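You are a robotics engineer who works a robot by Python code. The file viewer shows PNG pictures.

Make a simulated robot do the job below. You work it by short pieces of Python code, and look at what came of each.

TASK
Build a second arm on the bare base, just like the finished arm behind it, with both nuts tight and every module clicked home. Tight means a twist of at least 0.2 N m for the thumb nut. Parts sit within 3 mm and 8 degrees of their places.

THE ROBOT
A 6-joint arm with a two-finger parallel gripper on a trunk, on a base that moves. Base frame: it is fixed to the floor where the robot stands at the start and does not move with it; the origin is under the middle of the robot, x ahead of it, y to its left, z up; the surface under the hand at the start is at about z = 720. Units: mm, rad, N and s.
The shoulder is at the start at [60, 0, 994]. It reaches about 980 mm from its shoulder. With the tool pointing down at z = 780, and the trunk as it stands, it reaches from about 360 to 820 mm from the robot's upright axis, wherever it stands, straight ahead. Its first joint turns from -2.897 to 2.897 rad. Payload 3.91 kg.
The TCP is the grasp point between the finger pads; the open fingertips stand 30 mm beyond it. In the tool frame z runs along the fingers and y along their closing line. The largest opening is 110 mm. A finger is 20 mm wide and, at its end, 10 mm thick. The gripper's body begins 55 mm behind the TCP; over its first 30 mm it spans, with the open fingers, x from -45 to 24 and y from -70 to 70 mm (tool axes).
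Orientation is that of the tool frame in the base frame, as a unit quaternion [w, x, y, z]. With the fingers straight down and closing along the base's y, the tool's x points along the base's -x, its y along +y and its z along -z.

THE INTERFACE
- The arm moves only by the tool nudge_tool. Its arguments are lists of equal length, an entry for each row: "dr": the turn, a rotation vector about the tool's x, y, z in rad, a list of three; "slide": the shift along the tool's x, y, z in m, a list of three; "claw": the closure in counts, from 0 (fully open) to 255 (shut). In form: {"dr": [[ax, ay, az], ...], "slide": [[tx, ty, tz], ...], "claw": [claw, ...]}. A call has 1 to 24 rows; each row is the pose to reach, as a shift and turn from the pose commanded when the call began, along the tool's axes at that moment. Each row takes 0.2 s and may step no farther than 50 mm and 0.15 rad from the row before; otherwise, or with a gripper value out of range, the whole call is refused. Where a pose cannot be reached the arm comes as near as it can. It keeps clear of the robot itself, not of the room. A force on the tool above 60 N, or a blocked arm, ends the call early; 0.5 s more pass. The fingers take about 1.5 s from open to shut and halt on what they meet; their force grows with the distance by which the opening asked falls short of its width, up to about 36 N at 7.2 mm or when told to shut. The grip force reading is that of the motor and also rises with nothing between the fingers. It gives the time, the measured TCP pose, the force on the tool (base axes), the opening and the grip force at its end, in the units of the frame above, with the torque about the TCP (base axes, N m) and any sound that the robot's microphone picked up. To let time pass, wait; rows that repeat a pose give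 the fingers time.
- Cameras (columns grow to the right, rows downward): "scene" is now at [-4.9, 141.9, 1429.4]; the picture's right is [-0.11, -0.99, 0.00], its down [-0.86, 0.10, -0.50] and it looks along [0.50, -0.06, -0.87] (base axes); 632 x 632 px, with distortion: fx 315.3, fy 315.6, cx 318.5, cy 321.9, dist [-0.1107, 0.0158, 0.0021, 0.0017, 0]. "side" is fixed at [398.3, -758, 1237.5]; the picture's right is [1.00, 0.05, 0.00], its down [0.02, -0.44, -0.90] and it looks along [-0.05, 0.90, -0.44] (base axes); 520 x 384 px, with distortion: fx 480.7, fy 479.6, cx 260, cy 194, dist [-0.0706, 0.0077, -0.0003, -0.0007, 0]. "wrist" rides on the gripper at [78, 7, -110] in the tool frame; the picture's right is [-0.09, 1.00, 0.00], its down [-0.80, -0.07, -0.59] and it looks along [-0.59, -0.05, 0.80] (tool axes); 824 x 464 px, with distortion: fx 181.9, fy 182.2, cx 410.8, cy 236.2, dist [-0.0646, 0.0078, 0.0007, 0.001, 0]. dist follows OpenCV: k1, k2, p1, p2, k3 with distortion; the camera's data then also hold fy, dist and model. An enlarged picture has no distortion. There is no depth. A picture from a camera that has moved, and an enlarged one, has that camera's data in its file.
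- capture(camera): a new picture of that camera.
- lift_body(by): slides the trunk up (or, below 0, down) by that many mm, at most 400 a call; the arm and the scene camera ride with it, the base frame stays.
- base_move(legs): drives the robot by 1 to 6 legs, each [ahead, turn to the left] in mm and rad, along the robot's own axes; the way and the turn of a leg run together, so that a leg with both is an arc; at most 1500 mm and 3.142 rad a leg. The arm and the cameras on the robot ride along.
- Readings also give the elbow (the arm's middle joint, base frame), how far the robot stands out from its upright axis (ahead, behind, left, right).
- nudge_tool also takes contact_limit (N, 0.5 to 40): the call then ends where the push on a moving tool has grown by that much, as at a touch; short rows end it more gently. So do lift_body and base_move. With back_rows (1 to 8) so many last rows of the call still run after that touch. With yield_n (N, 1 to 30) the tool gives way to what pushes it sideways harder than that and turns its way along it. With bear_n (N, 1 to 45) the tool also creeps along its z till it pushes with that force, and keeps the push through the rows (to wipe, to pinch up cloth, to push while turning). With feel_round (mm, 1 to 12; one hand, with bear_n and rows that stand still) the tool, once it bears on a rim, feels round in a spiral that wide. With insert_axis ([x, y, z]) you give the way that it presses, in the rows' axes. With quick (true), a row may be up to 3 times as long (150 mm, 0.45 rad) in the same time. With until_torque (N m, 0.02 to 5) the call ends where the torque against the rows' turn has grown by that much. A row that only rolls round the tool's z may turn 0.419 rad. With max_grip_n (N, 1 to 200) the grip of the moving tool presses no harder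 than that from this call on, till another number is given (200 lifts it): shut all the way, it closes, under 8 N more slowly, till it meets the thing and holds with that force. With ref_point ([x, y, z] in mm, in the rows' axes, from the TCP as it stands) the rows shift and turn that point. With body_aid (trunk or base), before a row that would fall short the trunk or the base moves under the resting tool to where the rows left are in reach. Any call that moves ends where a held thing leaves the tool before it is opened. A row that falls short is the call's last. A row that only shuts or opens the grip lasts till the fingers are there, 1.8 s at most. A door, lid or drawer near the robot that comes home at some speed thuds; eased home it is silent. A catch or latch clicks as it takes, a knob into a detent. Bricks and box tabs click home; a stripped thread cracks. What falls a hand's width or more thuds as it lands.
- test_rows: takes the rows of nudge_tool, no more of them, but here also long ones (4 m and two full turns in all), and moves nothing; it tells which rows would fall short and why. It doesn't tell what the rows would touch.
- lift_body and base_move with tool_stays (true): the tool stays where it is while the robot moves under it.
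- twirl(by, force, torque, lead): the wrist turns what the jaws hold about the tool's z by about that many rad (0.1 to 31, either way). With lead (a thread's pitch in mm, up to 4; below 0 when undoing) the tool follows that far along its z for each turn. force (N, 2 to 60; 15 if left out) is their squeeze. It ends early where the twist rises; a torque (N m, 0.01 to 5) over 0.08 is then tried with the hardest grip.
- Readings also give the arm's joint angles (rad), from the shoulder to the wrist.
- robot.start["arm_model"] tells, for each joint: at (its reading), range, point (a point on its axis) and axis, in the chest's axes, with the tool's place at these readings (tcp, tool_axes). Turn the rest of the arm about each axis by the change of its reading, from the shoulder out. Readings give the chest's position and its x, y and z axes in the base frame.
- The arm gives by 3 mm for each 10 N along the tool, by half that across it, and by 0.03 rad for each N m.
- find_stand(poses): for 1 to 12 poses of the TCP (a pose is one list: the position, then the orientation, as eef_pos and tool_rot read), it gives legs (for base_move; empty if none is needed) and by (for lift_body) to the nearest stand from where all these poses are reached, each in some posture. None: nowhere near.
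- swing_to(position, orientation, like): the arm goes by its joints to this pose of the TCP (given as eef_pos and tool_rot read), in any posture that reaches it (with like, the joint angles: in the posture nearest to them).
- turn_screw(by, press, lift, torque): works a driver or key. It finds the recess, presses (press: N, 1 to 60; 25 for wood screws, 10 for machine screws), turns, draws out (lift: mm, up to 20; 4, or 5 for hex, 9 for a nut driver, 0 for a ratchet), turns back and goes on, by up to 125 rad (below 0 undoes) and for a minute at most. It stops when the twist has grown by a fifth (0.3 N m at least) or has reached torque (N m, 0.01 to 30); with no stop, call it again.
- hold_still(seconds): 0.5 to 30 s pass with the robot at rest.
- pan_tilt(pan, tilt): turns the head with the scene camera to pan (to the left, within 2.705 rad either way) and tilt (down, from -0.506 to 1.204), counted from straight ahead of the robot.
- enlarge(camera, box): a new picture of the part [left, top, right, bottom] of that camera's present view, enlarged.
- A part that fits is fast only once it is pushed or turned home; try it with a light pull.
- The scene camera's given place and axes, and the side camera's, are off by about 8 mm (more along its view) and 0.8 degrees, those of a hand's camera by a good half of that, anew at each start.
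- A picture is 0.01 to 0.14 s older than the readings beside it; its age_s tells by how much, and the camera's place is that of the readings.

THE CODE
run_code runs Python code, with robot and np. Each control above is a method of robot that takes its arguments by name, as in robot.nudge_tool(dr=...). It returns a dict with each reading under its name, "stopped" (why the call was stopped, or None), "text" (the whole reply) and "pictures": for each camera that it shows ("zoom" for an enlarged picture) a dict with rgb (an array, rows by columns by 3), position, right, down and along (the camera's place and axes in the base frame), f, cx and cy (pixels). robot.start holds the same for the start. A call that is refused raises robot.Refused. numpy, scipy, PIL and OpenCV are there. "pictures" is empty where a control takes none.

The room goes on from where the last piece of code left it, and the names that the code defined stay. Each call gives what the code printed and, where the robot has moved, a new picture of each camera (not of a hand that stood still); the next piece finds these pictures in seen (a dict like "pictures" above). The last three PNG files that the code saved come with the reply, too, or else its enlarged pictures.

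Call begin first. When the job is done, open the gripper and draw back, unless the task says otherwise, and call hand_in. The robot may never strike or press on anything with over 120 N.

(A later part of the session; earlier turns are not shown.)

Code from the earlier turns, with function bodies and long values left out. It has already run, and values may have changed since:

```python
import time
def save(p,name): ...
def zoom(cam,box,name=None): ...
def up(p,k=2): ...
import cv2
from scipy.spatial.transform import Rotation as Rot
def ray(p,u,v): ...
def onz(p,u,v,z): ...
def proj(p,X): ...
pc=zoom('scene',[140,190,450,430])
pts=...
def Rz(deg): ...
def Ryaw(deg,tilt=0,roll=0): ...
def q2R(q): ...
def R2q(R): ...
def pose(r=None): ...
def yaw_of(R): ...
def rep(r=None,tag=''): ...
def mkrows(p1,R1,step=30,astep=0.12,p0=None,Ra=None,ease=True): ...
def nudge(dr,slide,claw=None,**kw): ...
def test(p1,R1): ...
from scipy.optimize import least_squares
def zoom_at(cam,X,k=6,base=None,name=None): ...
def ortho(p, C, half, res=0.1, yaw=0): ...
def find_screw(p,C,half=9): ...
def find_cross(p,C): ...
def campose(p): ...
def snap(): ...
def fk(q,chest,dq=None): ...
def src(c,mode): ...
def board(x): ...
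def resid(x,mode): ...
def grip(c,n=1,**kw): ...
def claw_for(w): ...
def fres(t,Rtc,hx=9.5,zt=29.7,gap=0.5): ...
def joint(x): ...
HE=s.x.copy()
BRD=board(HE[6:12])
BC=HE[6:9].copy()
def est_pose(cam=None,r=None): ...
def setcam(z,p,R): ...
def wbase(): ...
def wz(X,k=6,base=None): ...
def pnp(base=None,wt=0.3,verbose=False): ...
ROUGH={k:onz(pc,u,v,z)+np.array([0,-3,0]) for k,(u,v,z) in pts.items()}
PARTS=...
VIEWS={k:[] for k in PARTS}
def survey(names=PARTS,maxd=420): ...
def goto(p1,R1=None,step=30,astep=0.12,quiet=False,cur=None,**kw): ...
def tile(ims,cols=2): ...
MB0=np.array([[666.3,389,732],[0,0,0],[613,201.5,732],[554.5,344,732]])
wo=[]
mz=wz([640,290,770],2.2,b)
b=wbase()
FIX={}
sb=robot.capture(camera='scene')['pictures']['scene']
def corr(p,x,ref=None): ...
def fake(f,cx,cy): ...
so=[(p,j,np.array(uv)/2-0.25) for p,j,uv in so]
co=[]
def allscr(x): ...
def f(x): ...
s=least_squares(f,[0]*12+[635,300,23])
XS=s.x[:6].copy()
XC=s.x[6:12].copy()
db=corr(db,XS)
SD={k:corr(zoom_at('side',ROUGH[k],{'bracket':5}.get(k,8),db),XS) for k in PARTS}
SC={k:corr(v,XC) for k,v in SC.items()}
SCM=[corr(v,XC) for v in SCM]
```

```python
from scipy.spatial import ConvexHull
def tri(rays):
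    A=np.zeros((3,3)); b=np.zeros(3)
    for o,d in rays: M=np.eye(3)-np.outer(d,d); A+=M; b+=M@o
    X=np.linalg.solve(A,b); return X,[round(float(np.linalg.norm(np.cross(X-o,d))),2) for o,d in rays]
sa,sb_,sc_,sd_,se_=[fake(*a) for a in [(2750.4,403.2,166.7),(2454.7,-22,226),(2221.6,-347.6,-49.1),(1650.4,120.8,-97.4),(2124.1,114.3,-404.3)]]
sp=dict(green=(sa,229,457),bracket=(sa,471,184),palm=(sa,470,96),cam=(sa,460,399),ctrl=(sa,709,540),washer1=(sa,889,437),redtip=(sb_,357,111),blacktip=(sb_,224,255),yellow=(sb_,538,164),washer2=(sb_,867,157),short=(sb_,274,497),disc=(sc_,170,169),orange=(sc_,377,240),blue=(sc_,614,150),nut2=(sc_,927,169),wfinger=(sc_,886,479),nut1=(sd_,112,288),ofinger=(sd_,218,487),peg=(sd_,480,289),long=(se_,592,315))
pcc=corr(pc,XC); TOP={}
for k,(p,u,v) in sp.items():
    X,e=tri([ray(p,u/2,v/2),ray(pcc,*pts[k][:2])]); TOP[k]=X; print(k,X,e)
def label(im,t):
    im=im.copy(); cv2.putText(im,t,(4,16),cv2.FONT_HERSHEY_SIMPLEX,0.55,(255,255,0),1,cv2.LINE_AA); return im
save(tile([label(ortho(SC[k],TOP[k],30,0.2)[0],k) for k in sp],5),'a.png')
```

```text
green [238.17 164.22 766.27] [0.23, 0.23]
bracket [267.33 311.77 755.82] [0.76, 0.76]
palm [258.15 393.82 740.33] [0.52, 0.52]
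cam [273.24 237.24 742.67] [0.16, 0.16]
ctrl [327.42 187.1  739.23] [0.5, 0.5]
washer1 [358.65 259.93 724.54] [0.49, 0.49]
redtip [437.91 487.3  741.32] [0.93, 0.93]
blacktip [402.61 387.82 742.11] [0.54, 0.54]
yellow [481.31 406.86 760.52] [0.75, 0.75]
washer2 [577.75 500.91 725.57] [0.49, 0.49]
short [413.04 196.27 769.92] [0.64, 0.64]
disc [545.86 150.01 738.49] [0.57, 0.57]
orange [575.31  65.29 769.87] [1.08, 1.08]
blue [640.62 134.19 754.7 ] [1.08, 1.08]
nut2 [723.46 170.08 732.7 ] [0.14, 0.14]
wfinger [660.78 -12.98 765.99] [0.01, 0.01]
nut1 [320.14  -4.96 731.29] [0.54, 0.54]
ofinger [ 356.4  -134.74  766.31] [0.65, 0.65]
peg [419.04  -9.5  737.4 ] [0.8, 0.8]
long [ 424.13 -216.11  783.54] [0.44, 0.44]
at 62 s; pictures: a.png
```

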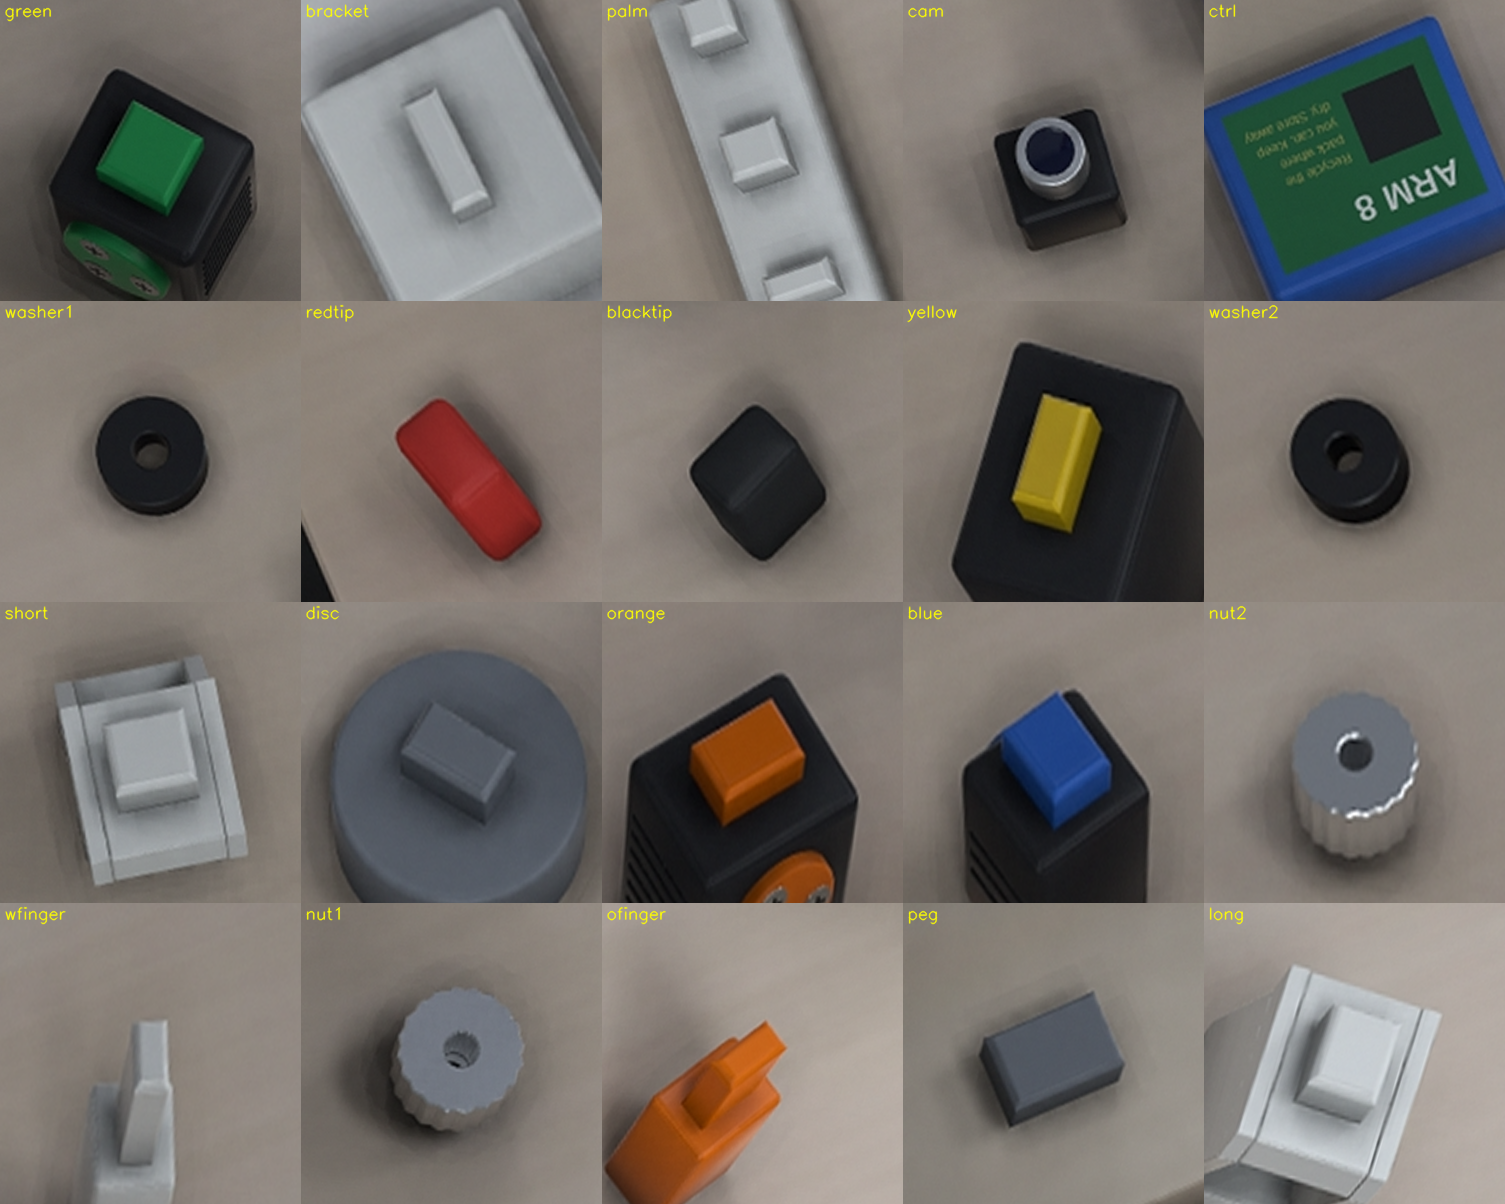

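```python
def P_box(sx,sy,z0,z1,r=0,cx=0,cy=0):
    return (np.array([[cx+a*(sx/2-r),cy+b*(sy/2-r),z] for z in (z0+r,z1-r) for a,b in ((1,1),(1,-1),(-1,-1),(-1,1))]),r)
def P_peg(sx,sy,z0,z1,c=1.0,cx=0,cy=0):
    return (np.array([[cx+a*(sx/2-i),cy+b*(sy/2-i),z] for z,i in ((z0,0),(z1-c,0),(z1,c*0.9)) for a,b in ((1,1),(1,-1),(-1,-1),(-1,1))]),0)
_an=np.arange(40)*2*np.pi/40
def P_cyl(D,z0,z1,r=0,cx=0,cy=0):
    return (np.array([[cx+(D/2-r)*np.cos(a),cy+(D/2-r)*np.sin(a),z] for z in (z0+r,z1-r) for a in _an]),r)
def P_disk(D,z,cx=0,cy=0):
    return (np.array([[cx+D/2*np.cos(a),cy+D/2*np.sin(a),zz] for zz in (z,z+0.01) for a in _an]),0)
def P_cylx(D,x0,x1,cz):
    return (np.array([[x,D/2*np.cos(a),cz+D/2*np.sin(a)] for x in (x0,x1) for a in _an]),0)
def m_servo(d):
    o=[P_box(d['sx'],d['sy'],0,d['H'],d['r']),P_peg(d['px'],d['py'],d['H'],d['H']+d['ph'],cx=d.get('ox',0),cy=d.get('oy',0))]
    if 'hD' in d: o.append(P_cylx(d['hD'],-d['sx']/2-d['ht'],-d['sx']/2,d['hz']))
    return o
def m_block(d): return [P_box(d['sx'],d['sy'],0,d['H'],d['r'])]
def m_disc(d): return [P_cyl(d['D'],0,d['H'],d['r']),P_peg(d['px'],d['py'],d['H'],d['H']+d['ph'],cx=d.get('ox',0),cy=d.get('oy',0))]
def m_cam(d): return [P_box(d['sx'],d['sy'],0,d['H'],d['r']),P_cyl(d['D'],d['H'],d['H']+d['ph'],0.3)]
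def m_washer(d): return [P_cyl(d['D'],0,d['H'],d['r'])]
def m_nut(d): return [P_cyl(d['D'],d['h0'],d['H'],d['r']),P_disk(d['d'],d['H'])]
def m_palm(d):
    H=d['H']; return [P_box(d['sx'],d['sy'],0,H,d['r'])]+[P_peg(d['px%d'%i],d['py%d'%i],H,H+d['ph'],cy=d['oy%d'%i]) for i in range(3)]
def m_bracket(d):
    H=d['H']; return [P_box(d['bx'],d['by'],0,d['t'],0.2),P_box(d['sx'],d['sy'],d['t']-1,H,d['r'],cx=d['ox']),P_peg(d['px'],d['py'],H,H+d['ph'],cx=d['ox2']),P_disk(d['d'],d['t'],cy=d['s']/2,cx=d['oh']),P_disk(d['d'],d['t'],cy=-d['s']/2,cx=d['oh'])]
def m_link(d):
    sx,sy,H,o,b,t=d['sx'],d['sy'],d['H'],d['off'],d['b'],d['t']
    pl=lambda x0,x1:(np.array([[x,cy+s*sy/2,z] for cy,z in ((0,b),(o,H-t)) for x in (x0,x1) for s in (1,-1)]),0)
    return [P_box(sx,sy,0,b),P_box(sx,sy,H-t,H,cy=o),P_peg(d['px'],d['py'],H,H+d['ph'],cy=o),pl(-sx/2,-sx/2+4),pl(sx/2-4,sx/2)]
def m_peg(d): return [P_peg(d['px'],d['py'],0,d['ph'])]
def m_stud(d): return [P_cyl(d['D'],0,d['H'],1.0)]
ZT=720.5
MOD={
'green':(m_servo,dict(sx=29,sy=32,H=40.5,r=1.5,px=15,py=15,ph=5.5,hD=22,ht=3,hz=25),-30),
'yellow':(m_servo,dict(sx=34,sy=46,H=34.5,r=1.5,px=10,py=22,ph=5.5),-108),
'orange':(m_servo,dict(sx=30,sy=36,H=44,r=1.5,px=13,py=18,ph=5.5,hD=24,ht=3,hz=27),31),
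'blue':(m_servo,dict(sx=28,sy=28,H=28.5,r=1.5,px=15,py=14,ph=5.5,hD=22,ht=3,hz=16),-140),
'disc':(m_disc,dict(D=50,H=12,r=1,px=11,py=20,ph=5.5),-31),
'ctrl':(m_block,dict(sx=40,sy=50,H=18,r=1.5),-158),
'cam':(m_cam,dict(sx=20,sy=20,H=16,r=1.5,D=14,ph=6),14),
'redtip':(m_block,dict(sx=18,sy=12,H=20,r=2),37),
'blacktip':(m_block,dict(sx=18,sy=12,H=20,r=2),-45),
'wfinger':(m_servo,dict(sx=24,sy=16,H=30,r=1.2,px=13,py=6.5,ph=15),-3),
'ofinger':(m_servo,dict(sx=24,sy=16,H=30,r=1.2,px=13,py=6.5,ph=15),-53),
'palm':(m_palm,dict(sx=24,sy=82,H=14,r=1.5,ph=5.5,px0=14,py0=6,oy0=-31,px1=11,py1=11,oy1=0,px2=9,py2=9,oy2=31),-72),
'bracket':(m_bracket,dict(bx=46,by=156,t=5,sx=44,sy=50,H=30,r=1.5,px=7,py=24,ph=5.5,d=7,s=124,ox=0,ox2=0,oh=0),-66),
'short':(m_link,dict(sx=32,sy=32,H=44,off=-25,b=12,t=8,px=16,py=14,ph=5.5),-79),
'long':(m_link,dict(sx=32,sy=34,H=58,off=25,b=12,t=8,px=14,py=17,ph=5.5),72),
'washer1':(m_washer,dict(D=22,H=4,r=0.6),0),'washer2':(m_washer,dict(D=22,H=4,r=0.6),0),
'nut1':(m_nut,dict(D=25,H=12,h0=3,r=0.4,d=6.5),0),'nut2':(m_nut,dict(D=25,H=12,h0=3,r=0.4,d=6.5),0),
'peg':(m_peg,dict(px=16,py=24,ph=5.5),23.1),
}
FN={k:v[0] for k,v in MOD.items()}; DIM={k:dict(v[1]) for k,v in MOD.items()}
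POS={}
for k,v in MOD.items():
    X=TOP[k].copy(); X[2]=ZT if k!='peg' else BC[2]
    if 'off' in DIM[k]: X-=Rz(v[2])[:,1]*DIM[k]['off']
    POS[k]=np.array([*X,v[2],0,0],float)
def Rp(ps): return Rz(ps[3])@Rot.from_euler('xy',ps[4:6],degrees=True).as_matrix()
def world(fn,d,ps):
    R=Rp(ps); return [(V@R.T+ps[:3],r) for V,r in fn(d)]
def finger_prims(tool,w):
    p,R=tool; out=[]
    for s in (1,-1):
        V=np.array([[x,s*(w/2+y),z] for x in (-10.5,10.5) for y,z in ((0,30.5),(11,30.5),(11.5,8),(0,8))]); out.append((V@R.T+p,0))
        V=np.array([[x,s*(w/2+y),z] for x in (-11,11) for y,z in ((0,9),(16,9),(19,-60),(0,-60))]); out.append((V@R.T+p,0))
    V=np.array([[x,y,z] for x in (-45,26) for y in (-75,75) for z in (-53,-100)]); out.append((V@R.T+p,0))
    return out
def hull_eq(V,r):
    e=ConvexHull(V,qhull_options='QJ').equations.copy(); e[:,3]-=r*0.8; return e
def occluded(o,P,eq,tol=0.25):
    D=P-o; a=D@eq[:,:3].T; b=(o@eq[:,:3].T+eq[:,3]+tol)[None,:]
    with np.errstate(divide='ignore',invalid='ignore'): t=-b/a
    tin=np.where(a<0,t,-np.inf).max(1); tout=np.where(a>0,t,np.inf).min(1)
    return (tin<tout)&(tin<1-0.3/np.linalg.norm(D,axis=1))
def sil_samples(view,prims,occ=(),step=1.0):
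    o=view['position']; eqs=[hull_eq(V,r) for V,r in prims]; oeq=[hull_eq(V,r) for V,r in occ]; out=[]
    for i,(V,r) in enumerate(prims):
        uv=proj(view,V); h=ConvexHull(uv).vertices; cen=V.mean(0); rows=[]
        for a,b in zip(h,np.roll(h,-1)):
            L=np.linalg.norm(V[a]-V[b])
            if L<0.2: continue
            n=max(1,int(L/step)); nn=np.cross(V[a]-o,V[b]-o); sg=np.sign(nn@(V[a]-cen))
            if np.linalg.norm(uv[a]-uv[b])<0.7: continue
            for t in (np.arange(n)+0.5)/n: rows.append((i,a,b,t,sg))
        if not rows: continue
        rows=np.array(rows); P,N=sil_pts(o,prims,rows); ok=np.ones(len(P),bool)
        for j,e in enumerate(eqs):
            if j!=i: ok&=~occluded(o,P+N*0.3,e)
        for e in oeq: ok&=~occluded(o,P,e,tol=-0.8)
        out.append(rows[ok])
    return np.vstack(out) if out else np.zeros((0,5))
def sil_pts(o,prims,rows):
    off=np.cumsum([0]+[len(V) for V,r in prims]); VV=np.vstack([V for V,r in prims]); rr=np.array([r for V,r in prims],float)
    i=rows[:,0].astype(int); A=VV[off[i]+rows[:,1].astype(int)]; B=VV[off[i]+rows[:,2].astype(int)]
    N=np.cross(A-o,B-o); N=N/np.linalg.norm(N,axis=1,keepdims=True)*rows[:,4:5]
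    return A+(B-A)*rows[:,3:4]+N*rr[i][:,None],N
def lab(view):
    if 'lab' not in view:
        L=cv2.cvtColor(view['rgb'].astype(np.float32)/255,cv2.COLOR_RGB2Lab); L[...,1:]*=2.0
        view['lab']=cv2.GaussianBlur(L,(0,0),0.8)
    return view['lab']
def edge_search(view,P,N,rng):
    uv=proj(view,P); dn=proj(view,P+N*0.1)-uv; sc=np.linalg.norm(dn,axis=1)/0.1
    tg=np.cross(N,P-view['position']); tg/=np.linalg.norm(tg,axis=1,keepdims=True)
    dt=(proj(view,P+tg*0.1)-uv)/0.1; dn=dn/0.1
    ts=np.linspace(-rng,rng,41); L=lab(view); h,w=L.shape[:2]; G=0
    e=np.maximum(0.9/sc,0.12)[:,None,None]
    for k in (-0.3,0,0.3):
        Q=uv[:,None]+ts[None,:,None]*dn[:,None]+k*dt[:,None]
        f=lambda Q:cv2.remap(L,Q[...,0].astype(np.float32),Q[...,1].astype(np.float32),cv2.INTER_LINEAR,borderMode=cv2.BORDER_REPLICATE)
        G=G+f(Q+e*dn[:,None])-f(Q-e*dn[:,None])
    G=np.linalg.norm(G,axis=2)/3
    j=(G*np.exp(-0.5*(ts/rng*1.0)**2)).argmax(1); n=np.arange(len(j))
    for _ in range(3):
        j=np.clip(j,1,39); j=j+(G[n,j+1]>G[n,j]).astype(int)-((G[n,j-1]>G[n,j])&(G[n,j+1]<=G[n,j])).astype(int)
    ok=(j>0)&(j<40); j=np.clip(j,1,39); a,b,c=G[n,j-1],G[n,j],G[n,j+1]
    t=ts[j]+np.clip((a-c)/(2*(a-2*b+c)-1e-9),-1,1)*(ts[1]-ts[0])
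    ok&=(uv[:,0]>4)&(uv[:,0]<w-4)&(uv[:,1]>4)&(uv[:,1]<h-4)&(b>1.2)
    return P+N*t[:,None],np.clip(b/6,0,1)*ok*np.clip(sc/3.5,0.3,1.3)
PN=['x','y','z','yaw','rx','ry']
def fit(fn,d,ps,views,free=('x','y','yaw'),vsig=0.5,rngs=(3,2,1.2,0.8,0.6),occ=(),prior=None,verbose=True):
    d=dict(d); ps=np.array(ps,float); nv=len(views); vo=np.zeros((nv,3)); nf=len(free)
    x00=np.array([ps[PN.index(k)] if k in PN else d[k] for k in free],float); x=x00.copy()
    sg=np.array([(prior or {}).get(k,10 if k in PN else 3) for k in free],float)
    def unpack(x):
        dd=dict(d); pp=ps.copy()
        for k,v in zip(free,x):
            if k in PN: pp[PN.index(k)]=v
            else: dd[k]=v
        return dd,pp
    vs=np.array([v.get('sig',vsig) for v in views],float)
    for rng in rngs:
        dd,pp=unpack(x); pr=world(fn,dd,pp); data=[]
        for v,o in zip(views,vo):
            prv=[(V+o,r) for V,r in pr]
            oc=list(occ)+(finger_prims(v['tool'],v.get('w',110)) if 'tool' in v else [])
            rows=sil_samples(v,prv,oc)
            if len(rows)==0: data.append(None); continue
            P,N=sil_pts(v['position'],prv,rows); Q,w=edge_search(v,P,N,rng); data.append((rows,Q,N,w))
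        def res(y,raw=False):
            dd,pp=unpack(y[:nf]); pr=world(fn,dd,pp); out=[]
            for k,(v,dt) in enumerate(zip(views,data)):
                if dt is None: continue
                rows,Q,N,w=dt; o=y[nf+3*k:nf+3*k+3]
                P,_=sil_pts(v['position']-o,pr,rows); e=((P+o-Q)*N).sum(1)
                if raw: out.append(e[w>0.1]); continue
                c=max(0.2,rng/4); out.append(np.sign(e)*c*np.sqrt(np.log1p((e/c)**2))*w/0.6)
            if raw: return out
            return np.concatenate(out+[(y[:nf]-x00)/sg,(y[nf:].reshape(-1,3)/vs[:,None]).ravel()])
        s=least_squares(res,np.concatenate([x,vo.ravel()]),method='lm',max_nfev=12*(nf+3*nv+1),xtol=1e-4,ftol=1e-4); x=s.x[:nf]; vo=s.x[nf:].reshape(-1,3)
    dd,pp=unpack(x); e=res(s.x,True)
    try: sd=np.sqrt(np.diag(np.linalg.inv(s.jac.T@s.jac)))[:nf]
    except Exception: sd=np.zeros(nf)
    if verbose: print(' pose',pp,{k:round(float(dd[k]),1) for k in free if k not in PN},'med',[round(float(np.median(np.abs(a))),2) for a in e if len(a)],'sd',{k:round(float(a),2) for k,a in zip(free,sd) if k in PN})
    return dd,pp,vo
def look(view,C,half,n=300):
    # virtual camera aimed at C, picture-up = world z
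    o=view['position']; a=np.array(C)-o; D=np.linalg.norm(a); a/=D
    rgt=np.cross(a,[0,0,1.]) if abs(a[2])<0.995 else -np.array(view['right']); rgt=rgt-a*(rgt@a); rgt/=np.linalg.norm(rgt); dn=np.cross(a,rgt)
    f=n/2/half*D; g=(np.arange(n)-(n-1)/2)/f; U,V=np.meshgrid(g,g)
    X=o+100*(a+U[...,None]*rgt+V[...,None]*dn); uv=proj(view,X.reshape(-1,3)).reshape(n,n,2).astype(np.float32)
    out=dict(rgb=cv2.remap(view['rgb'],uv[...,0],uv[...,1],cv2.INTER_CUBIC),position=o,right=rgt,down=dn,along=a,f=f,cx=(n-1)/2,cy=(n-1)/2)
    for k in ('tool','w'):
        if k in view: out[k]=view[k]
    return out
def overlay(view,prims,o=np.zeros(3),n=300,half=None,C=None,gam=0.7,occ=()):
    prv=[(V+o,r) for V,r in prims]; A=np.vstack([V for V,r in prv]); 
    if C is None: C=(A.max(0)+A.min(0))/2
    v=look(view,C,half or np.linalg.norm(A-C,axis=1).max()*1.1+3,n); im=(255*(v['rgb']/255.)**gam).astype(np.uint8)
    oc=list(occ)+(finger_prims(v['tool'],v.get('w',110)) if 'tool' in v else [])
    rows=sil_samples(v,prv,oc,step=1.0)
    if len(rows):
        P,N=sil_pts(v['position'],prv,rows)
        for u,w in proj(v,P): cv2.circle(im,(int(round(u*16)),int(round(w*16))),12,(255,0,255),-1,cv2.LINE_AA,4)
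    return im
for k in PARTS:
    SC[k]['sig']=1.0; SD[k]['sig']=0.7
def allviews(k,nmax=3):
    vs=sorted(VIEWS[k],key=lambda v:np.linalg.norm(v['position']-TOP[k]))[:nmax]
    return [SD[k],SC[k]]+vs
def fitall(names,fix=('r',)):
    ims=[]
    for k in names:
        print(k); vs=allviews(k); base=['x','y']+([] if k[:3] in('nut','was') else ['yaw'])
        d,ps,vo=fit(FN[k],DIM[k],POS[k],vs,base,rngs=(4,3,2),verbose=False)
        d,ps,vo=fit(FN[k],d,ps,vs,base+['z']+[a for a in d if a not in fix],rngs=(3,2.5,2,1.2,0.8,0.6),prior={'z':1.5})
        DIM[k],POS[k]=d,ps
        row=[overlay(v,world(FN[k],d,ps),o) for v,o in zip(vs,vo)]; ims+=row+[np.zeros((300,300,3),np.uint8)]*(5-len(row))
    return tile(ims,5)
t=time.time()
save(fitall(['green','yellow','orange','blue']),'a.png'); print(time.time()-t)
```

```text
green
 pose [238.03 164.42 720.52 -28.44   0.     0.  ] {'sx': 28.6, 'sy': 32.8, 'H': 39.2, 'px': 15.5, 'py': 15.9, 'ph': 6.7, 'hD': 23.0, 'ht': 3.4, 'hz': 21.8} med [0.06, 0.08] sd {'x': 0.59, 'y': 0.93, 'yaw': 0.4, 'z': 0.8}
yellow
 pose [ 481.85  408.06  720.03 -106.69    0.      0.  ] {'sx': 34.7, 'sy': 48.7, 'H': 33.4, 'px': 9.9, 'py': 22.0, 'ph': 7.0} med [0.12, 0.04, 0.06, 0.06] sd {'x': 0.37, 'y': 0.37, 'yaw': 0.15, 'z': 0.54}
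orange
 pose [576.61  65.41 721.33  30.62   0.     0.  ] {'sx': 30.6, 'sy': 36.9, 'H': 43.0, 'px': 12.9, 'py': 18.6, 'ph': 7.1, 'hD': 23.4, 'ht': 3.4, 'hz': 27.1} med [0.12, 0.1, 0.15, 0.09, 0.1] sd {'x': 0.31, 'y': 0.33, 'yaw': 0.14, 'z': 0.53}
blue
 pose [ 641.49  133.08  721.01 -144.42    0.      0.  ] {'sx': 26.2, 'sy': 29.1, 'H': 29.5, 'px': 17.6, 'py': 14.0, 'ph': 6.8, 'hD': 28.4, 'ht': 0.4, 'hz': 15.6} med [0.06, 0.08, 0.1, 0.06] sd {'x': 0.48, 'y': 0.5, 'yaw': 0.25, 'z': 0.66}
6.461224794387817
at 62 s; pictures: a.png
```

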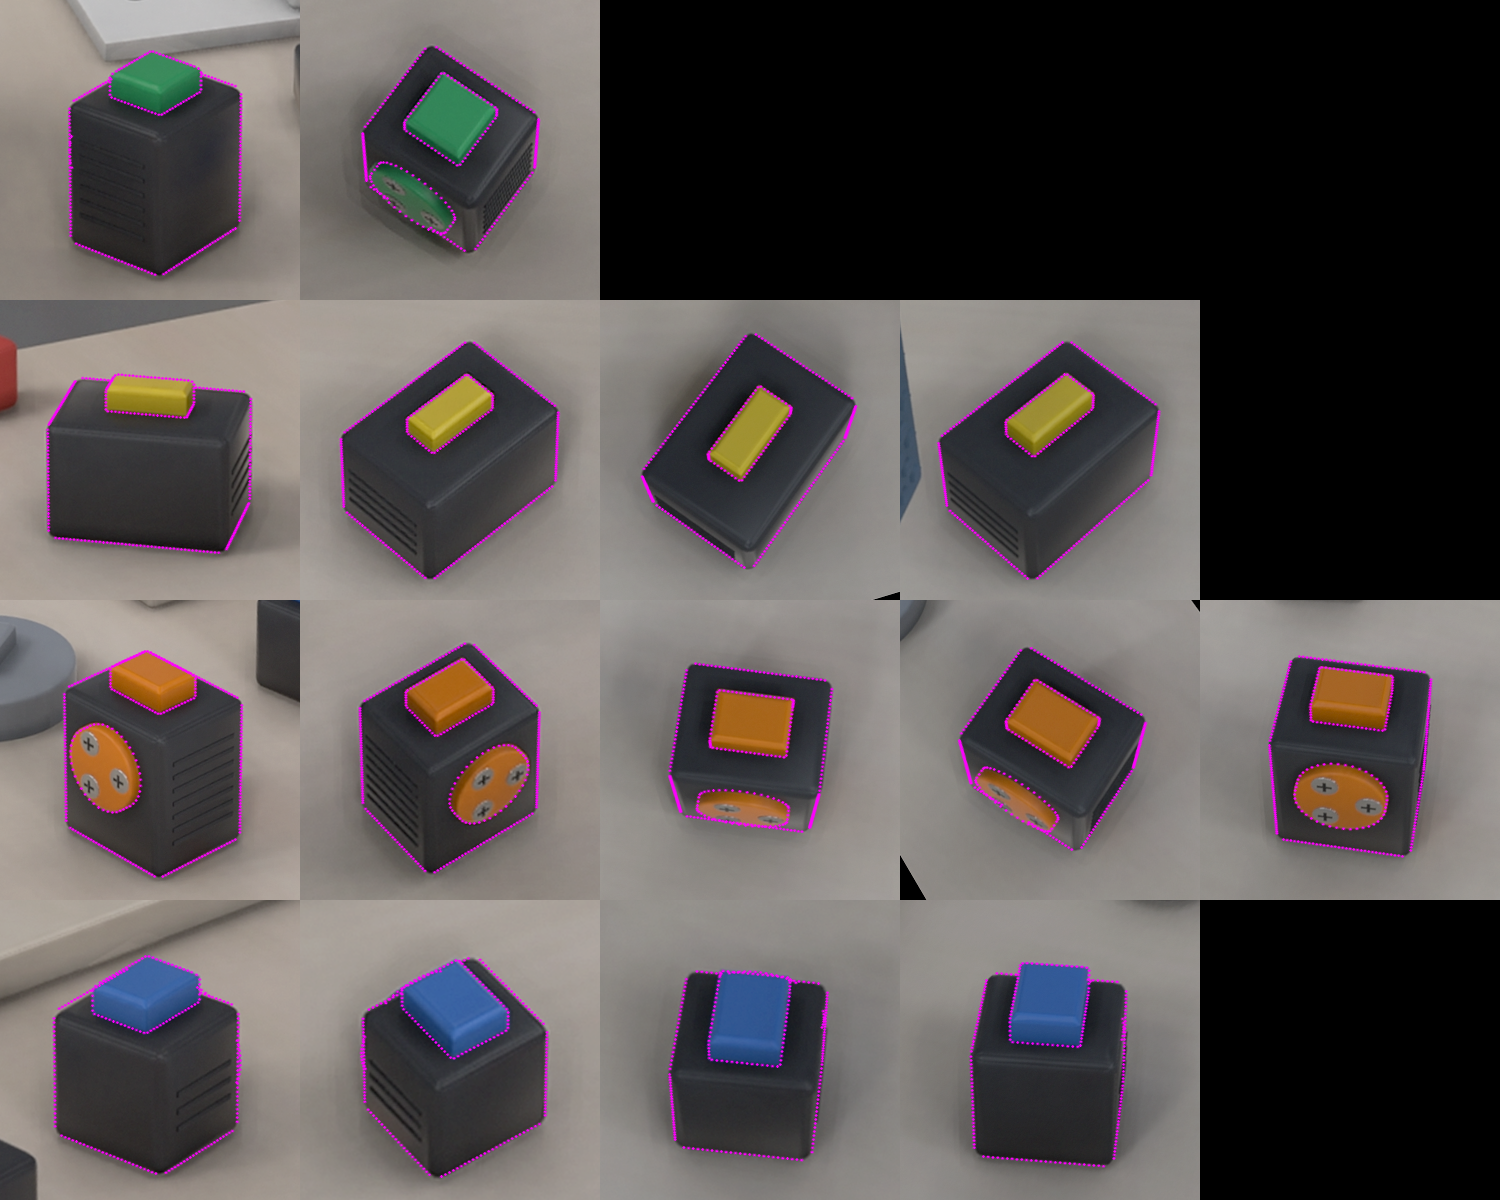

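```python
DIM['blue'].update(sx=28.5,sy=28.5,H=27.5,hD=22,ht=3.3,hz=13.5,ph=7)
for k in DIM:
    if 'ph' in DIM[k] and DIM[k]['ph']==5.5: 
        DIM[k]['ph']=6.8
        if 'H' in DIM[k]: DIM[k]['H']-=1
a=fitall(['blue'],fix=('r','hD','ht','hz'))
save(np.vstack([a,fitall(['disc','ctrl','cam','redtip'])]),'a.png')
save(fitall(['blacktip','wfinger','ofinger','short','long']),'b.png')
save(fitall(['palm','bracket','washer1','nut1','peg']),'c.png')
```

```text
blue
 pose [ 641.44  133.04  721.2  -144.4     0.      0.  ] {'sx': 26.4, 'sy': 29.1, 'H': 29.5, 'px': 17.7, 'py': 14.0, 'ph': 6.8} med [0.07, 0.07, 0.1, 0.06] sd {'x': 0.48, 'y': 0.5, 'yaw': 0.25, 'z': 0.66}
disc
 pose [546.75 148.27 719.83 -31.59   0.     0.  ] {'D': 51.9, 'H': 13.3, 'px': 12.0, 'py': 19.6, 'ph': 7.2} med [0.07, 0.05, 0.04, 0.04, 0.02] sd {'x': 0.29, 'y': 0.44, 'yaw': 0.46, 'z': 0.57}
ctrl
 pose [ 325.37  185.95  718.57 -157.42    0.      0.  ] {'sx': 38.3, 'sy': 51.0, 'H': 19.9} med [0.04, 0.06, 0.05, 0.05, 0.09] sd {'x': 0.26, 'y': 0.29, 'yaw': 0.1, 'z': 0.49}
cam
 pose [273.34 238.21 719.74  16.35   0.     0.  ] {'sx': 19.5, 'sy': 21.5, 'H': 15.5, 'D': 13.8, 'ph': 7.1} med [0.05, 0.06, 0.09, 0.09, 0.08] sd {'x': 0.27, 'y': 0.29, 'yaw': 0.34, 'z': 0.56}
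redtip
 pose [439.2  489.44 720.08  40.14   0.     0.  ] {'sx': 20.1, 'sy': 13.5, 'H': 20.3} med [0.03, 0.07, 0.04] sd {'x': 0.4, 'y': 0.62, 'yaw': 0.63, 'z': 0.75}
blacktip
 pose [403.03 391.11 720.12 -45.17   0.     0.  ] {'sx': 20.5, 'sy': 13.5, 'H': 20.1} med [0.05, 0.04, 0.11, 0.06, 0.06] sd {'x': 0.31, 'y': 0.32, 'yaw': 0.57, 'z': 0.61}
wfinger
 pose [660.97 -13.88 719.59   1.2    0.     0.  ] {'sx': 21.9, 'sy': 17.0, 'H': 30.8, 'px': 14.0, 'py': 6.9, 'ph': 16.8} med [0.03, 0.12, 0.06] sd {'x': 0.52, 'y': 0.43, 'yaw': 0.46, 'z': 0.71}
ofinger
 pose [ 357.07 -134.11  719.66  -52.67    0.      0.  ] {'sx': 21.6, 'sy': 16.7, 'H': 29.6, 'px': 13.8, 'py': 6.7, 'ph': 16.9} med [0.03, 0.05, 0.06, 0.05, 0.04] sd {'x': 0.26, 'y': 0.3, 'yaw': 0.26, 'z': 0.49}
short
 pose [438.7  201.62 720.5  -78.51   0.     0.  ] {'sx': 31.9, 'sy': 31.6, 'H': 43.4, 'off': -26.0, 'b': 11.5, 't': 7.7, 'px': 16.3, 'py': 13.2, 'ph': 7.3} med [0.07, 0.12, 0.08, 0.08, 0.06] sd {'x': 0.3, 'y': 0.34, 'yaw': 0.08, 'z': 0.48}
long
 pose [ 443.46 -222.74  719.99   71.67    0.      0.  ] {'sx': 31.9, 'sy': 35.6, 'H': 57.1, 'off': 20.1, 'b': 10.9, 't': 7.7, 'px': 14.1, 'py': 16.3, 'ph': 8.6} med [0.03, 0.11, 0.2, 0.12] sd {'x': 0.34, 'y': 0.35, 'yaw': 0.12, 'z': 0.59}
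palm
 pose [258.25 395.31 721.29 -70.77   0.     0.  ] {'sx': 23.9, 'sy': 76.2, 'H': 11.5, 'ph': 6.3, 'px0': 15.4, 'py0': 10.9, 'oy0': -31.9, 'px1': 10.5, 'py1': 9.7, 'oy1': -0.1, 'px2': 8.5, 'py2': 8.9, 'oy2': 28.0} med [0.19, 0.08, 0.07, 0.11, 0.07] sd {'x': 0.27, 'y': 0.38, 'yaw': 0.09, 'z': 0.57}
bracket
 pose [267.45 313.33 724.69 -63.83   0.     0.  ] {'bx': 51.8, 'by': 155.7, 't': 0.4, 'sx': 45.4, 'sy': 49.5, 'H': 24.4, 'px': 7.2, 'py': 23.1, 'ph': 9.0, 'd': 7.1, 's': 123.9, 'ox': 0.1, 'ox2': 0.2, 'oh': -0.0} med [0.07, 0.07, 0.04, 0.04, 0.06] sd {'x': 0.26, 'y': 0.29, 'yaw': 0.04, 'z': 0.46}
washer1
 pose [359.13 260.38 719.59   0.     0.     0.  ] {'D': 21.9, 'H': 5.0} med [0.03, 0.04, 0.03, 0.03, 0.03] sd {'x': 0.29, 'y': 0.29, 'z': 0.58}
nut1
 pose [320.74  -6.45 720.58   0.     0.     0.  ] {'D': 24.8, 'H': 12.2, 'h0': 3.1, 'd': 7.3} med [0.16, 0.11, 0.09, 0.14] sd {'x': 0.31, 'y': 0.36, 'z': 1.24}
peg
 pose [419.49  -9.61 731.76  23.11   0.     0.  ] {'px': 15.9, 'py': 23.8, 'ph': 6.7} med [0.06, 0.03, 0.04, 0.05, 0.04] sd {'x': 0.27, 'y': 0.28, 'yaw': 0.25, 'z': 0.56}
at 62 s; pictures: a.png, b.png, c.png
```

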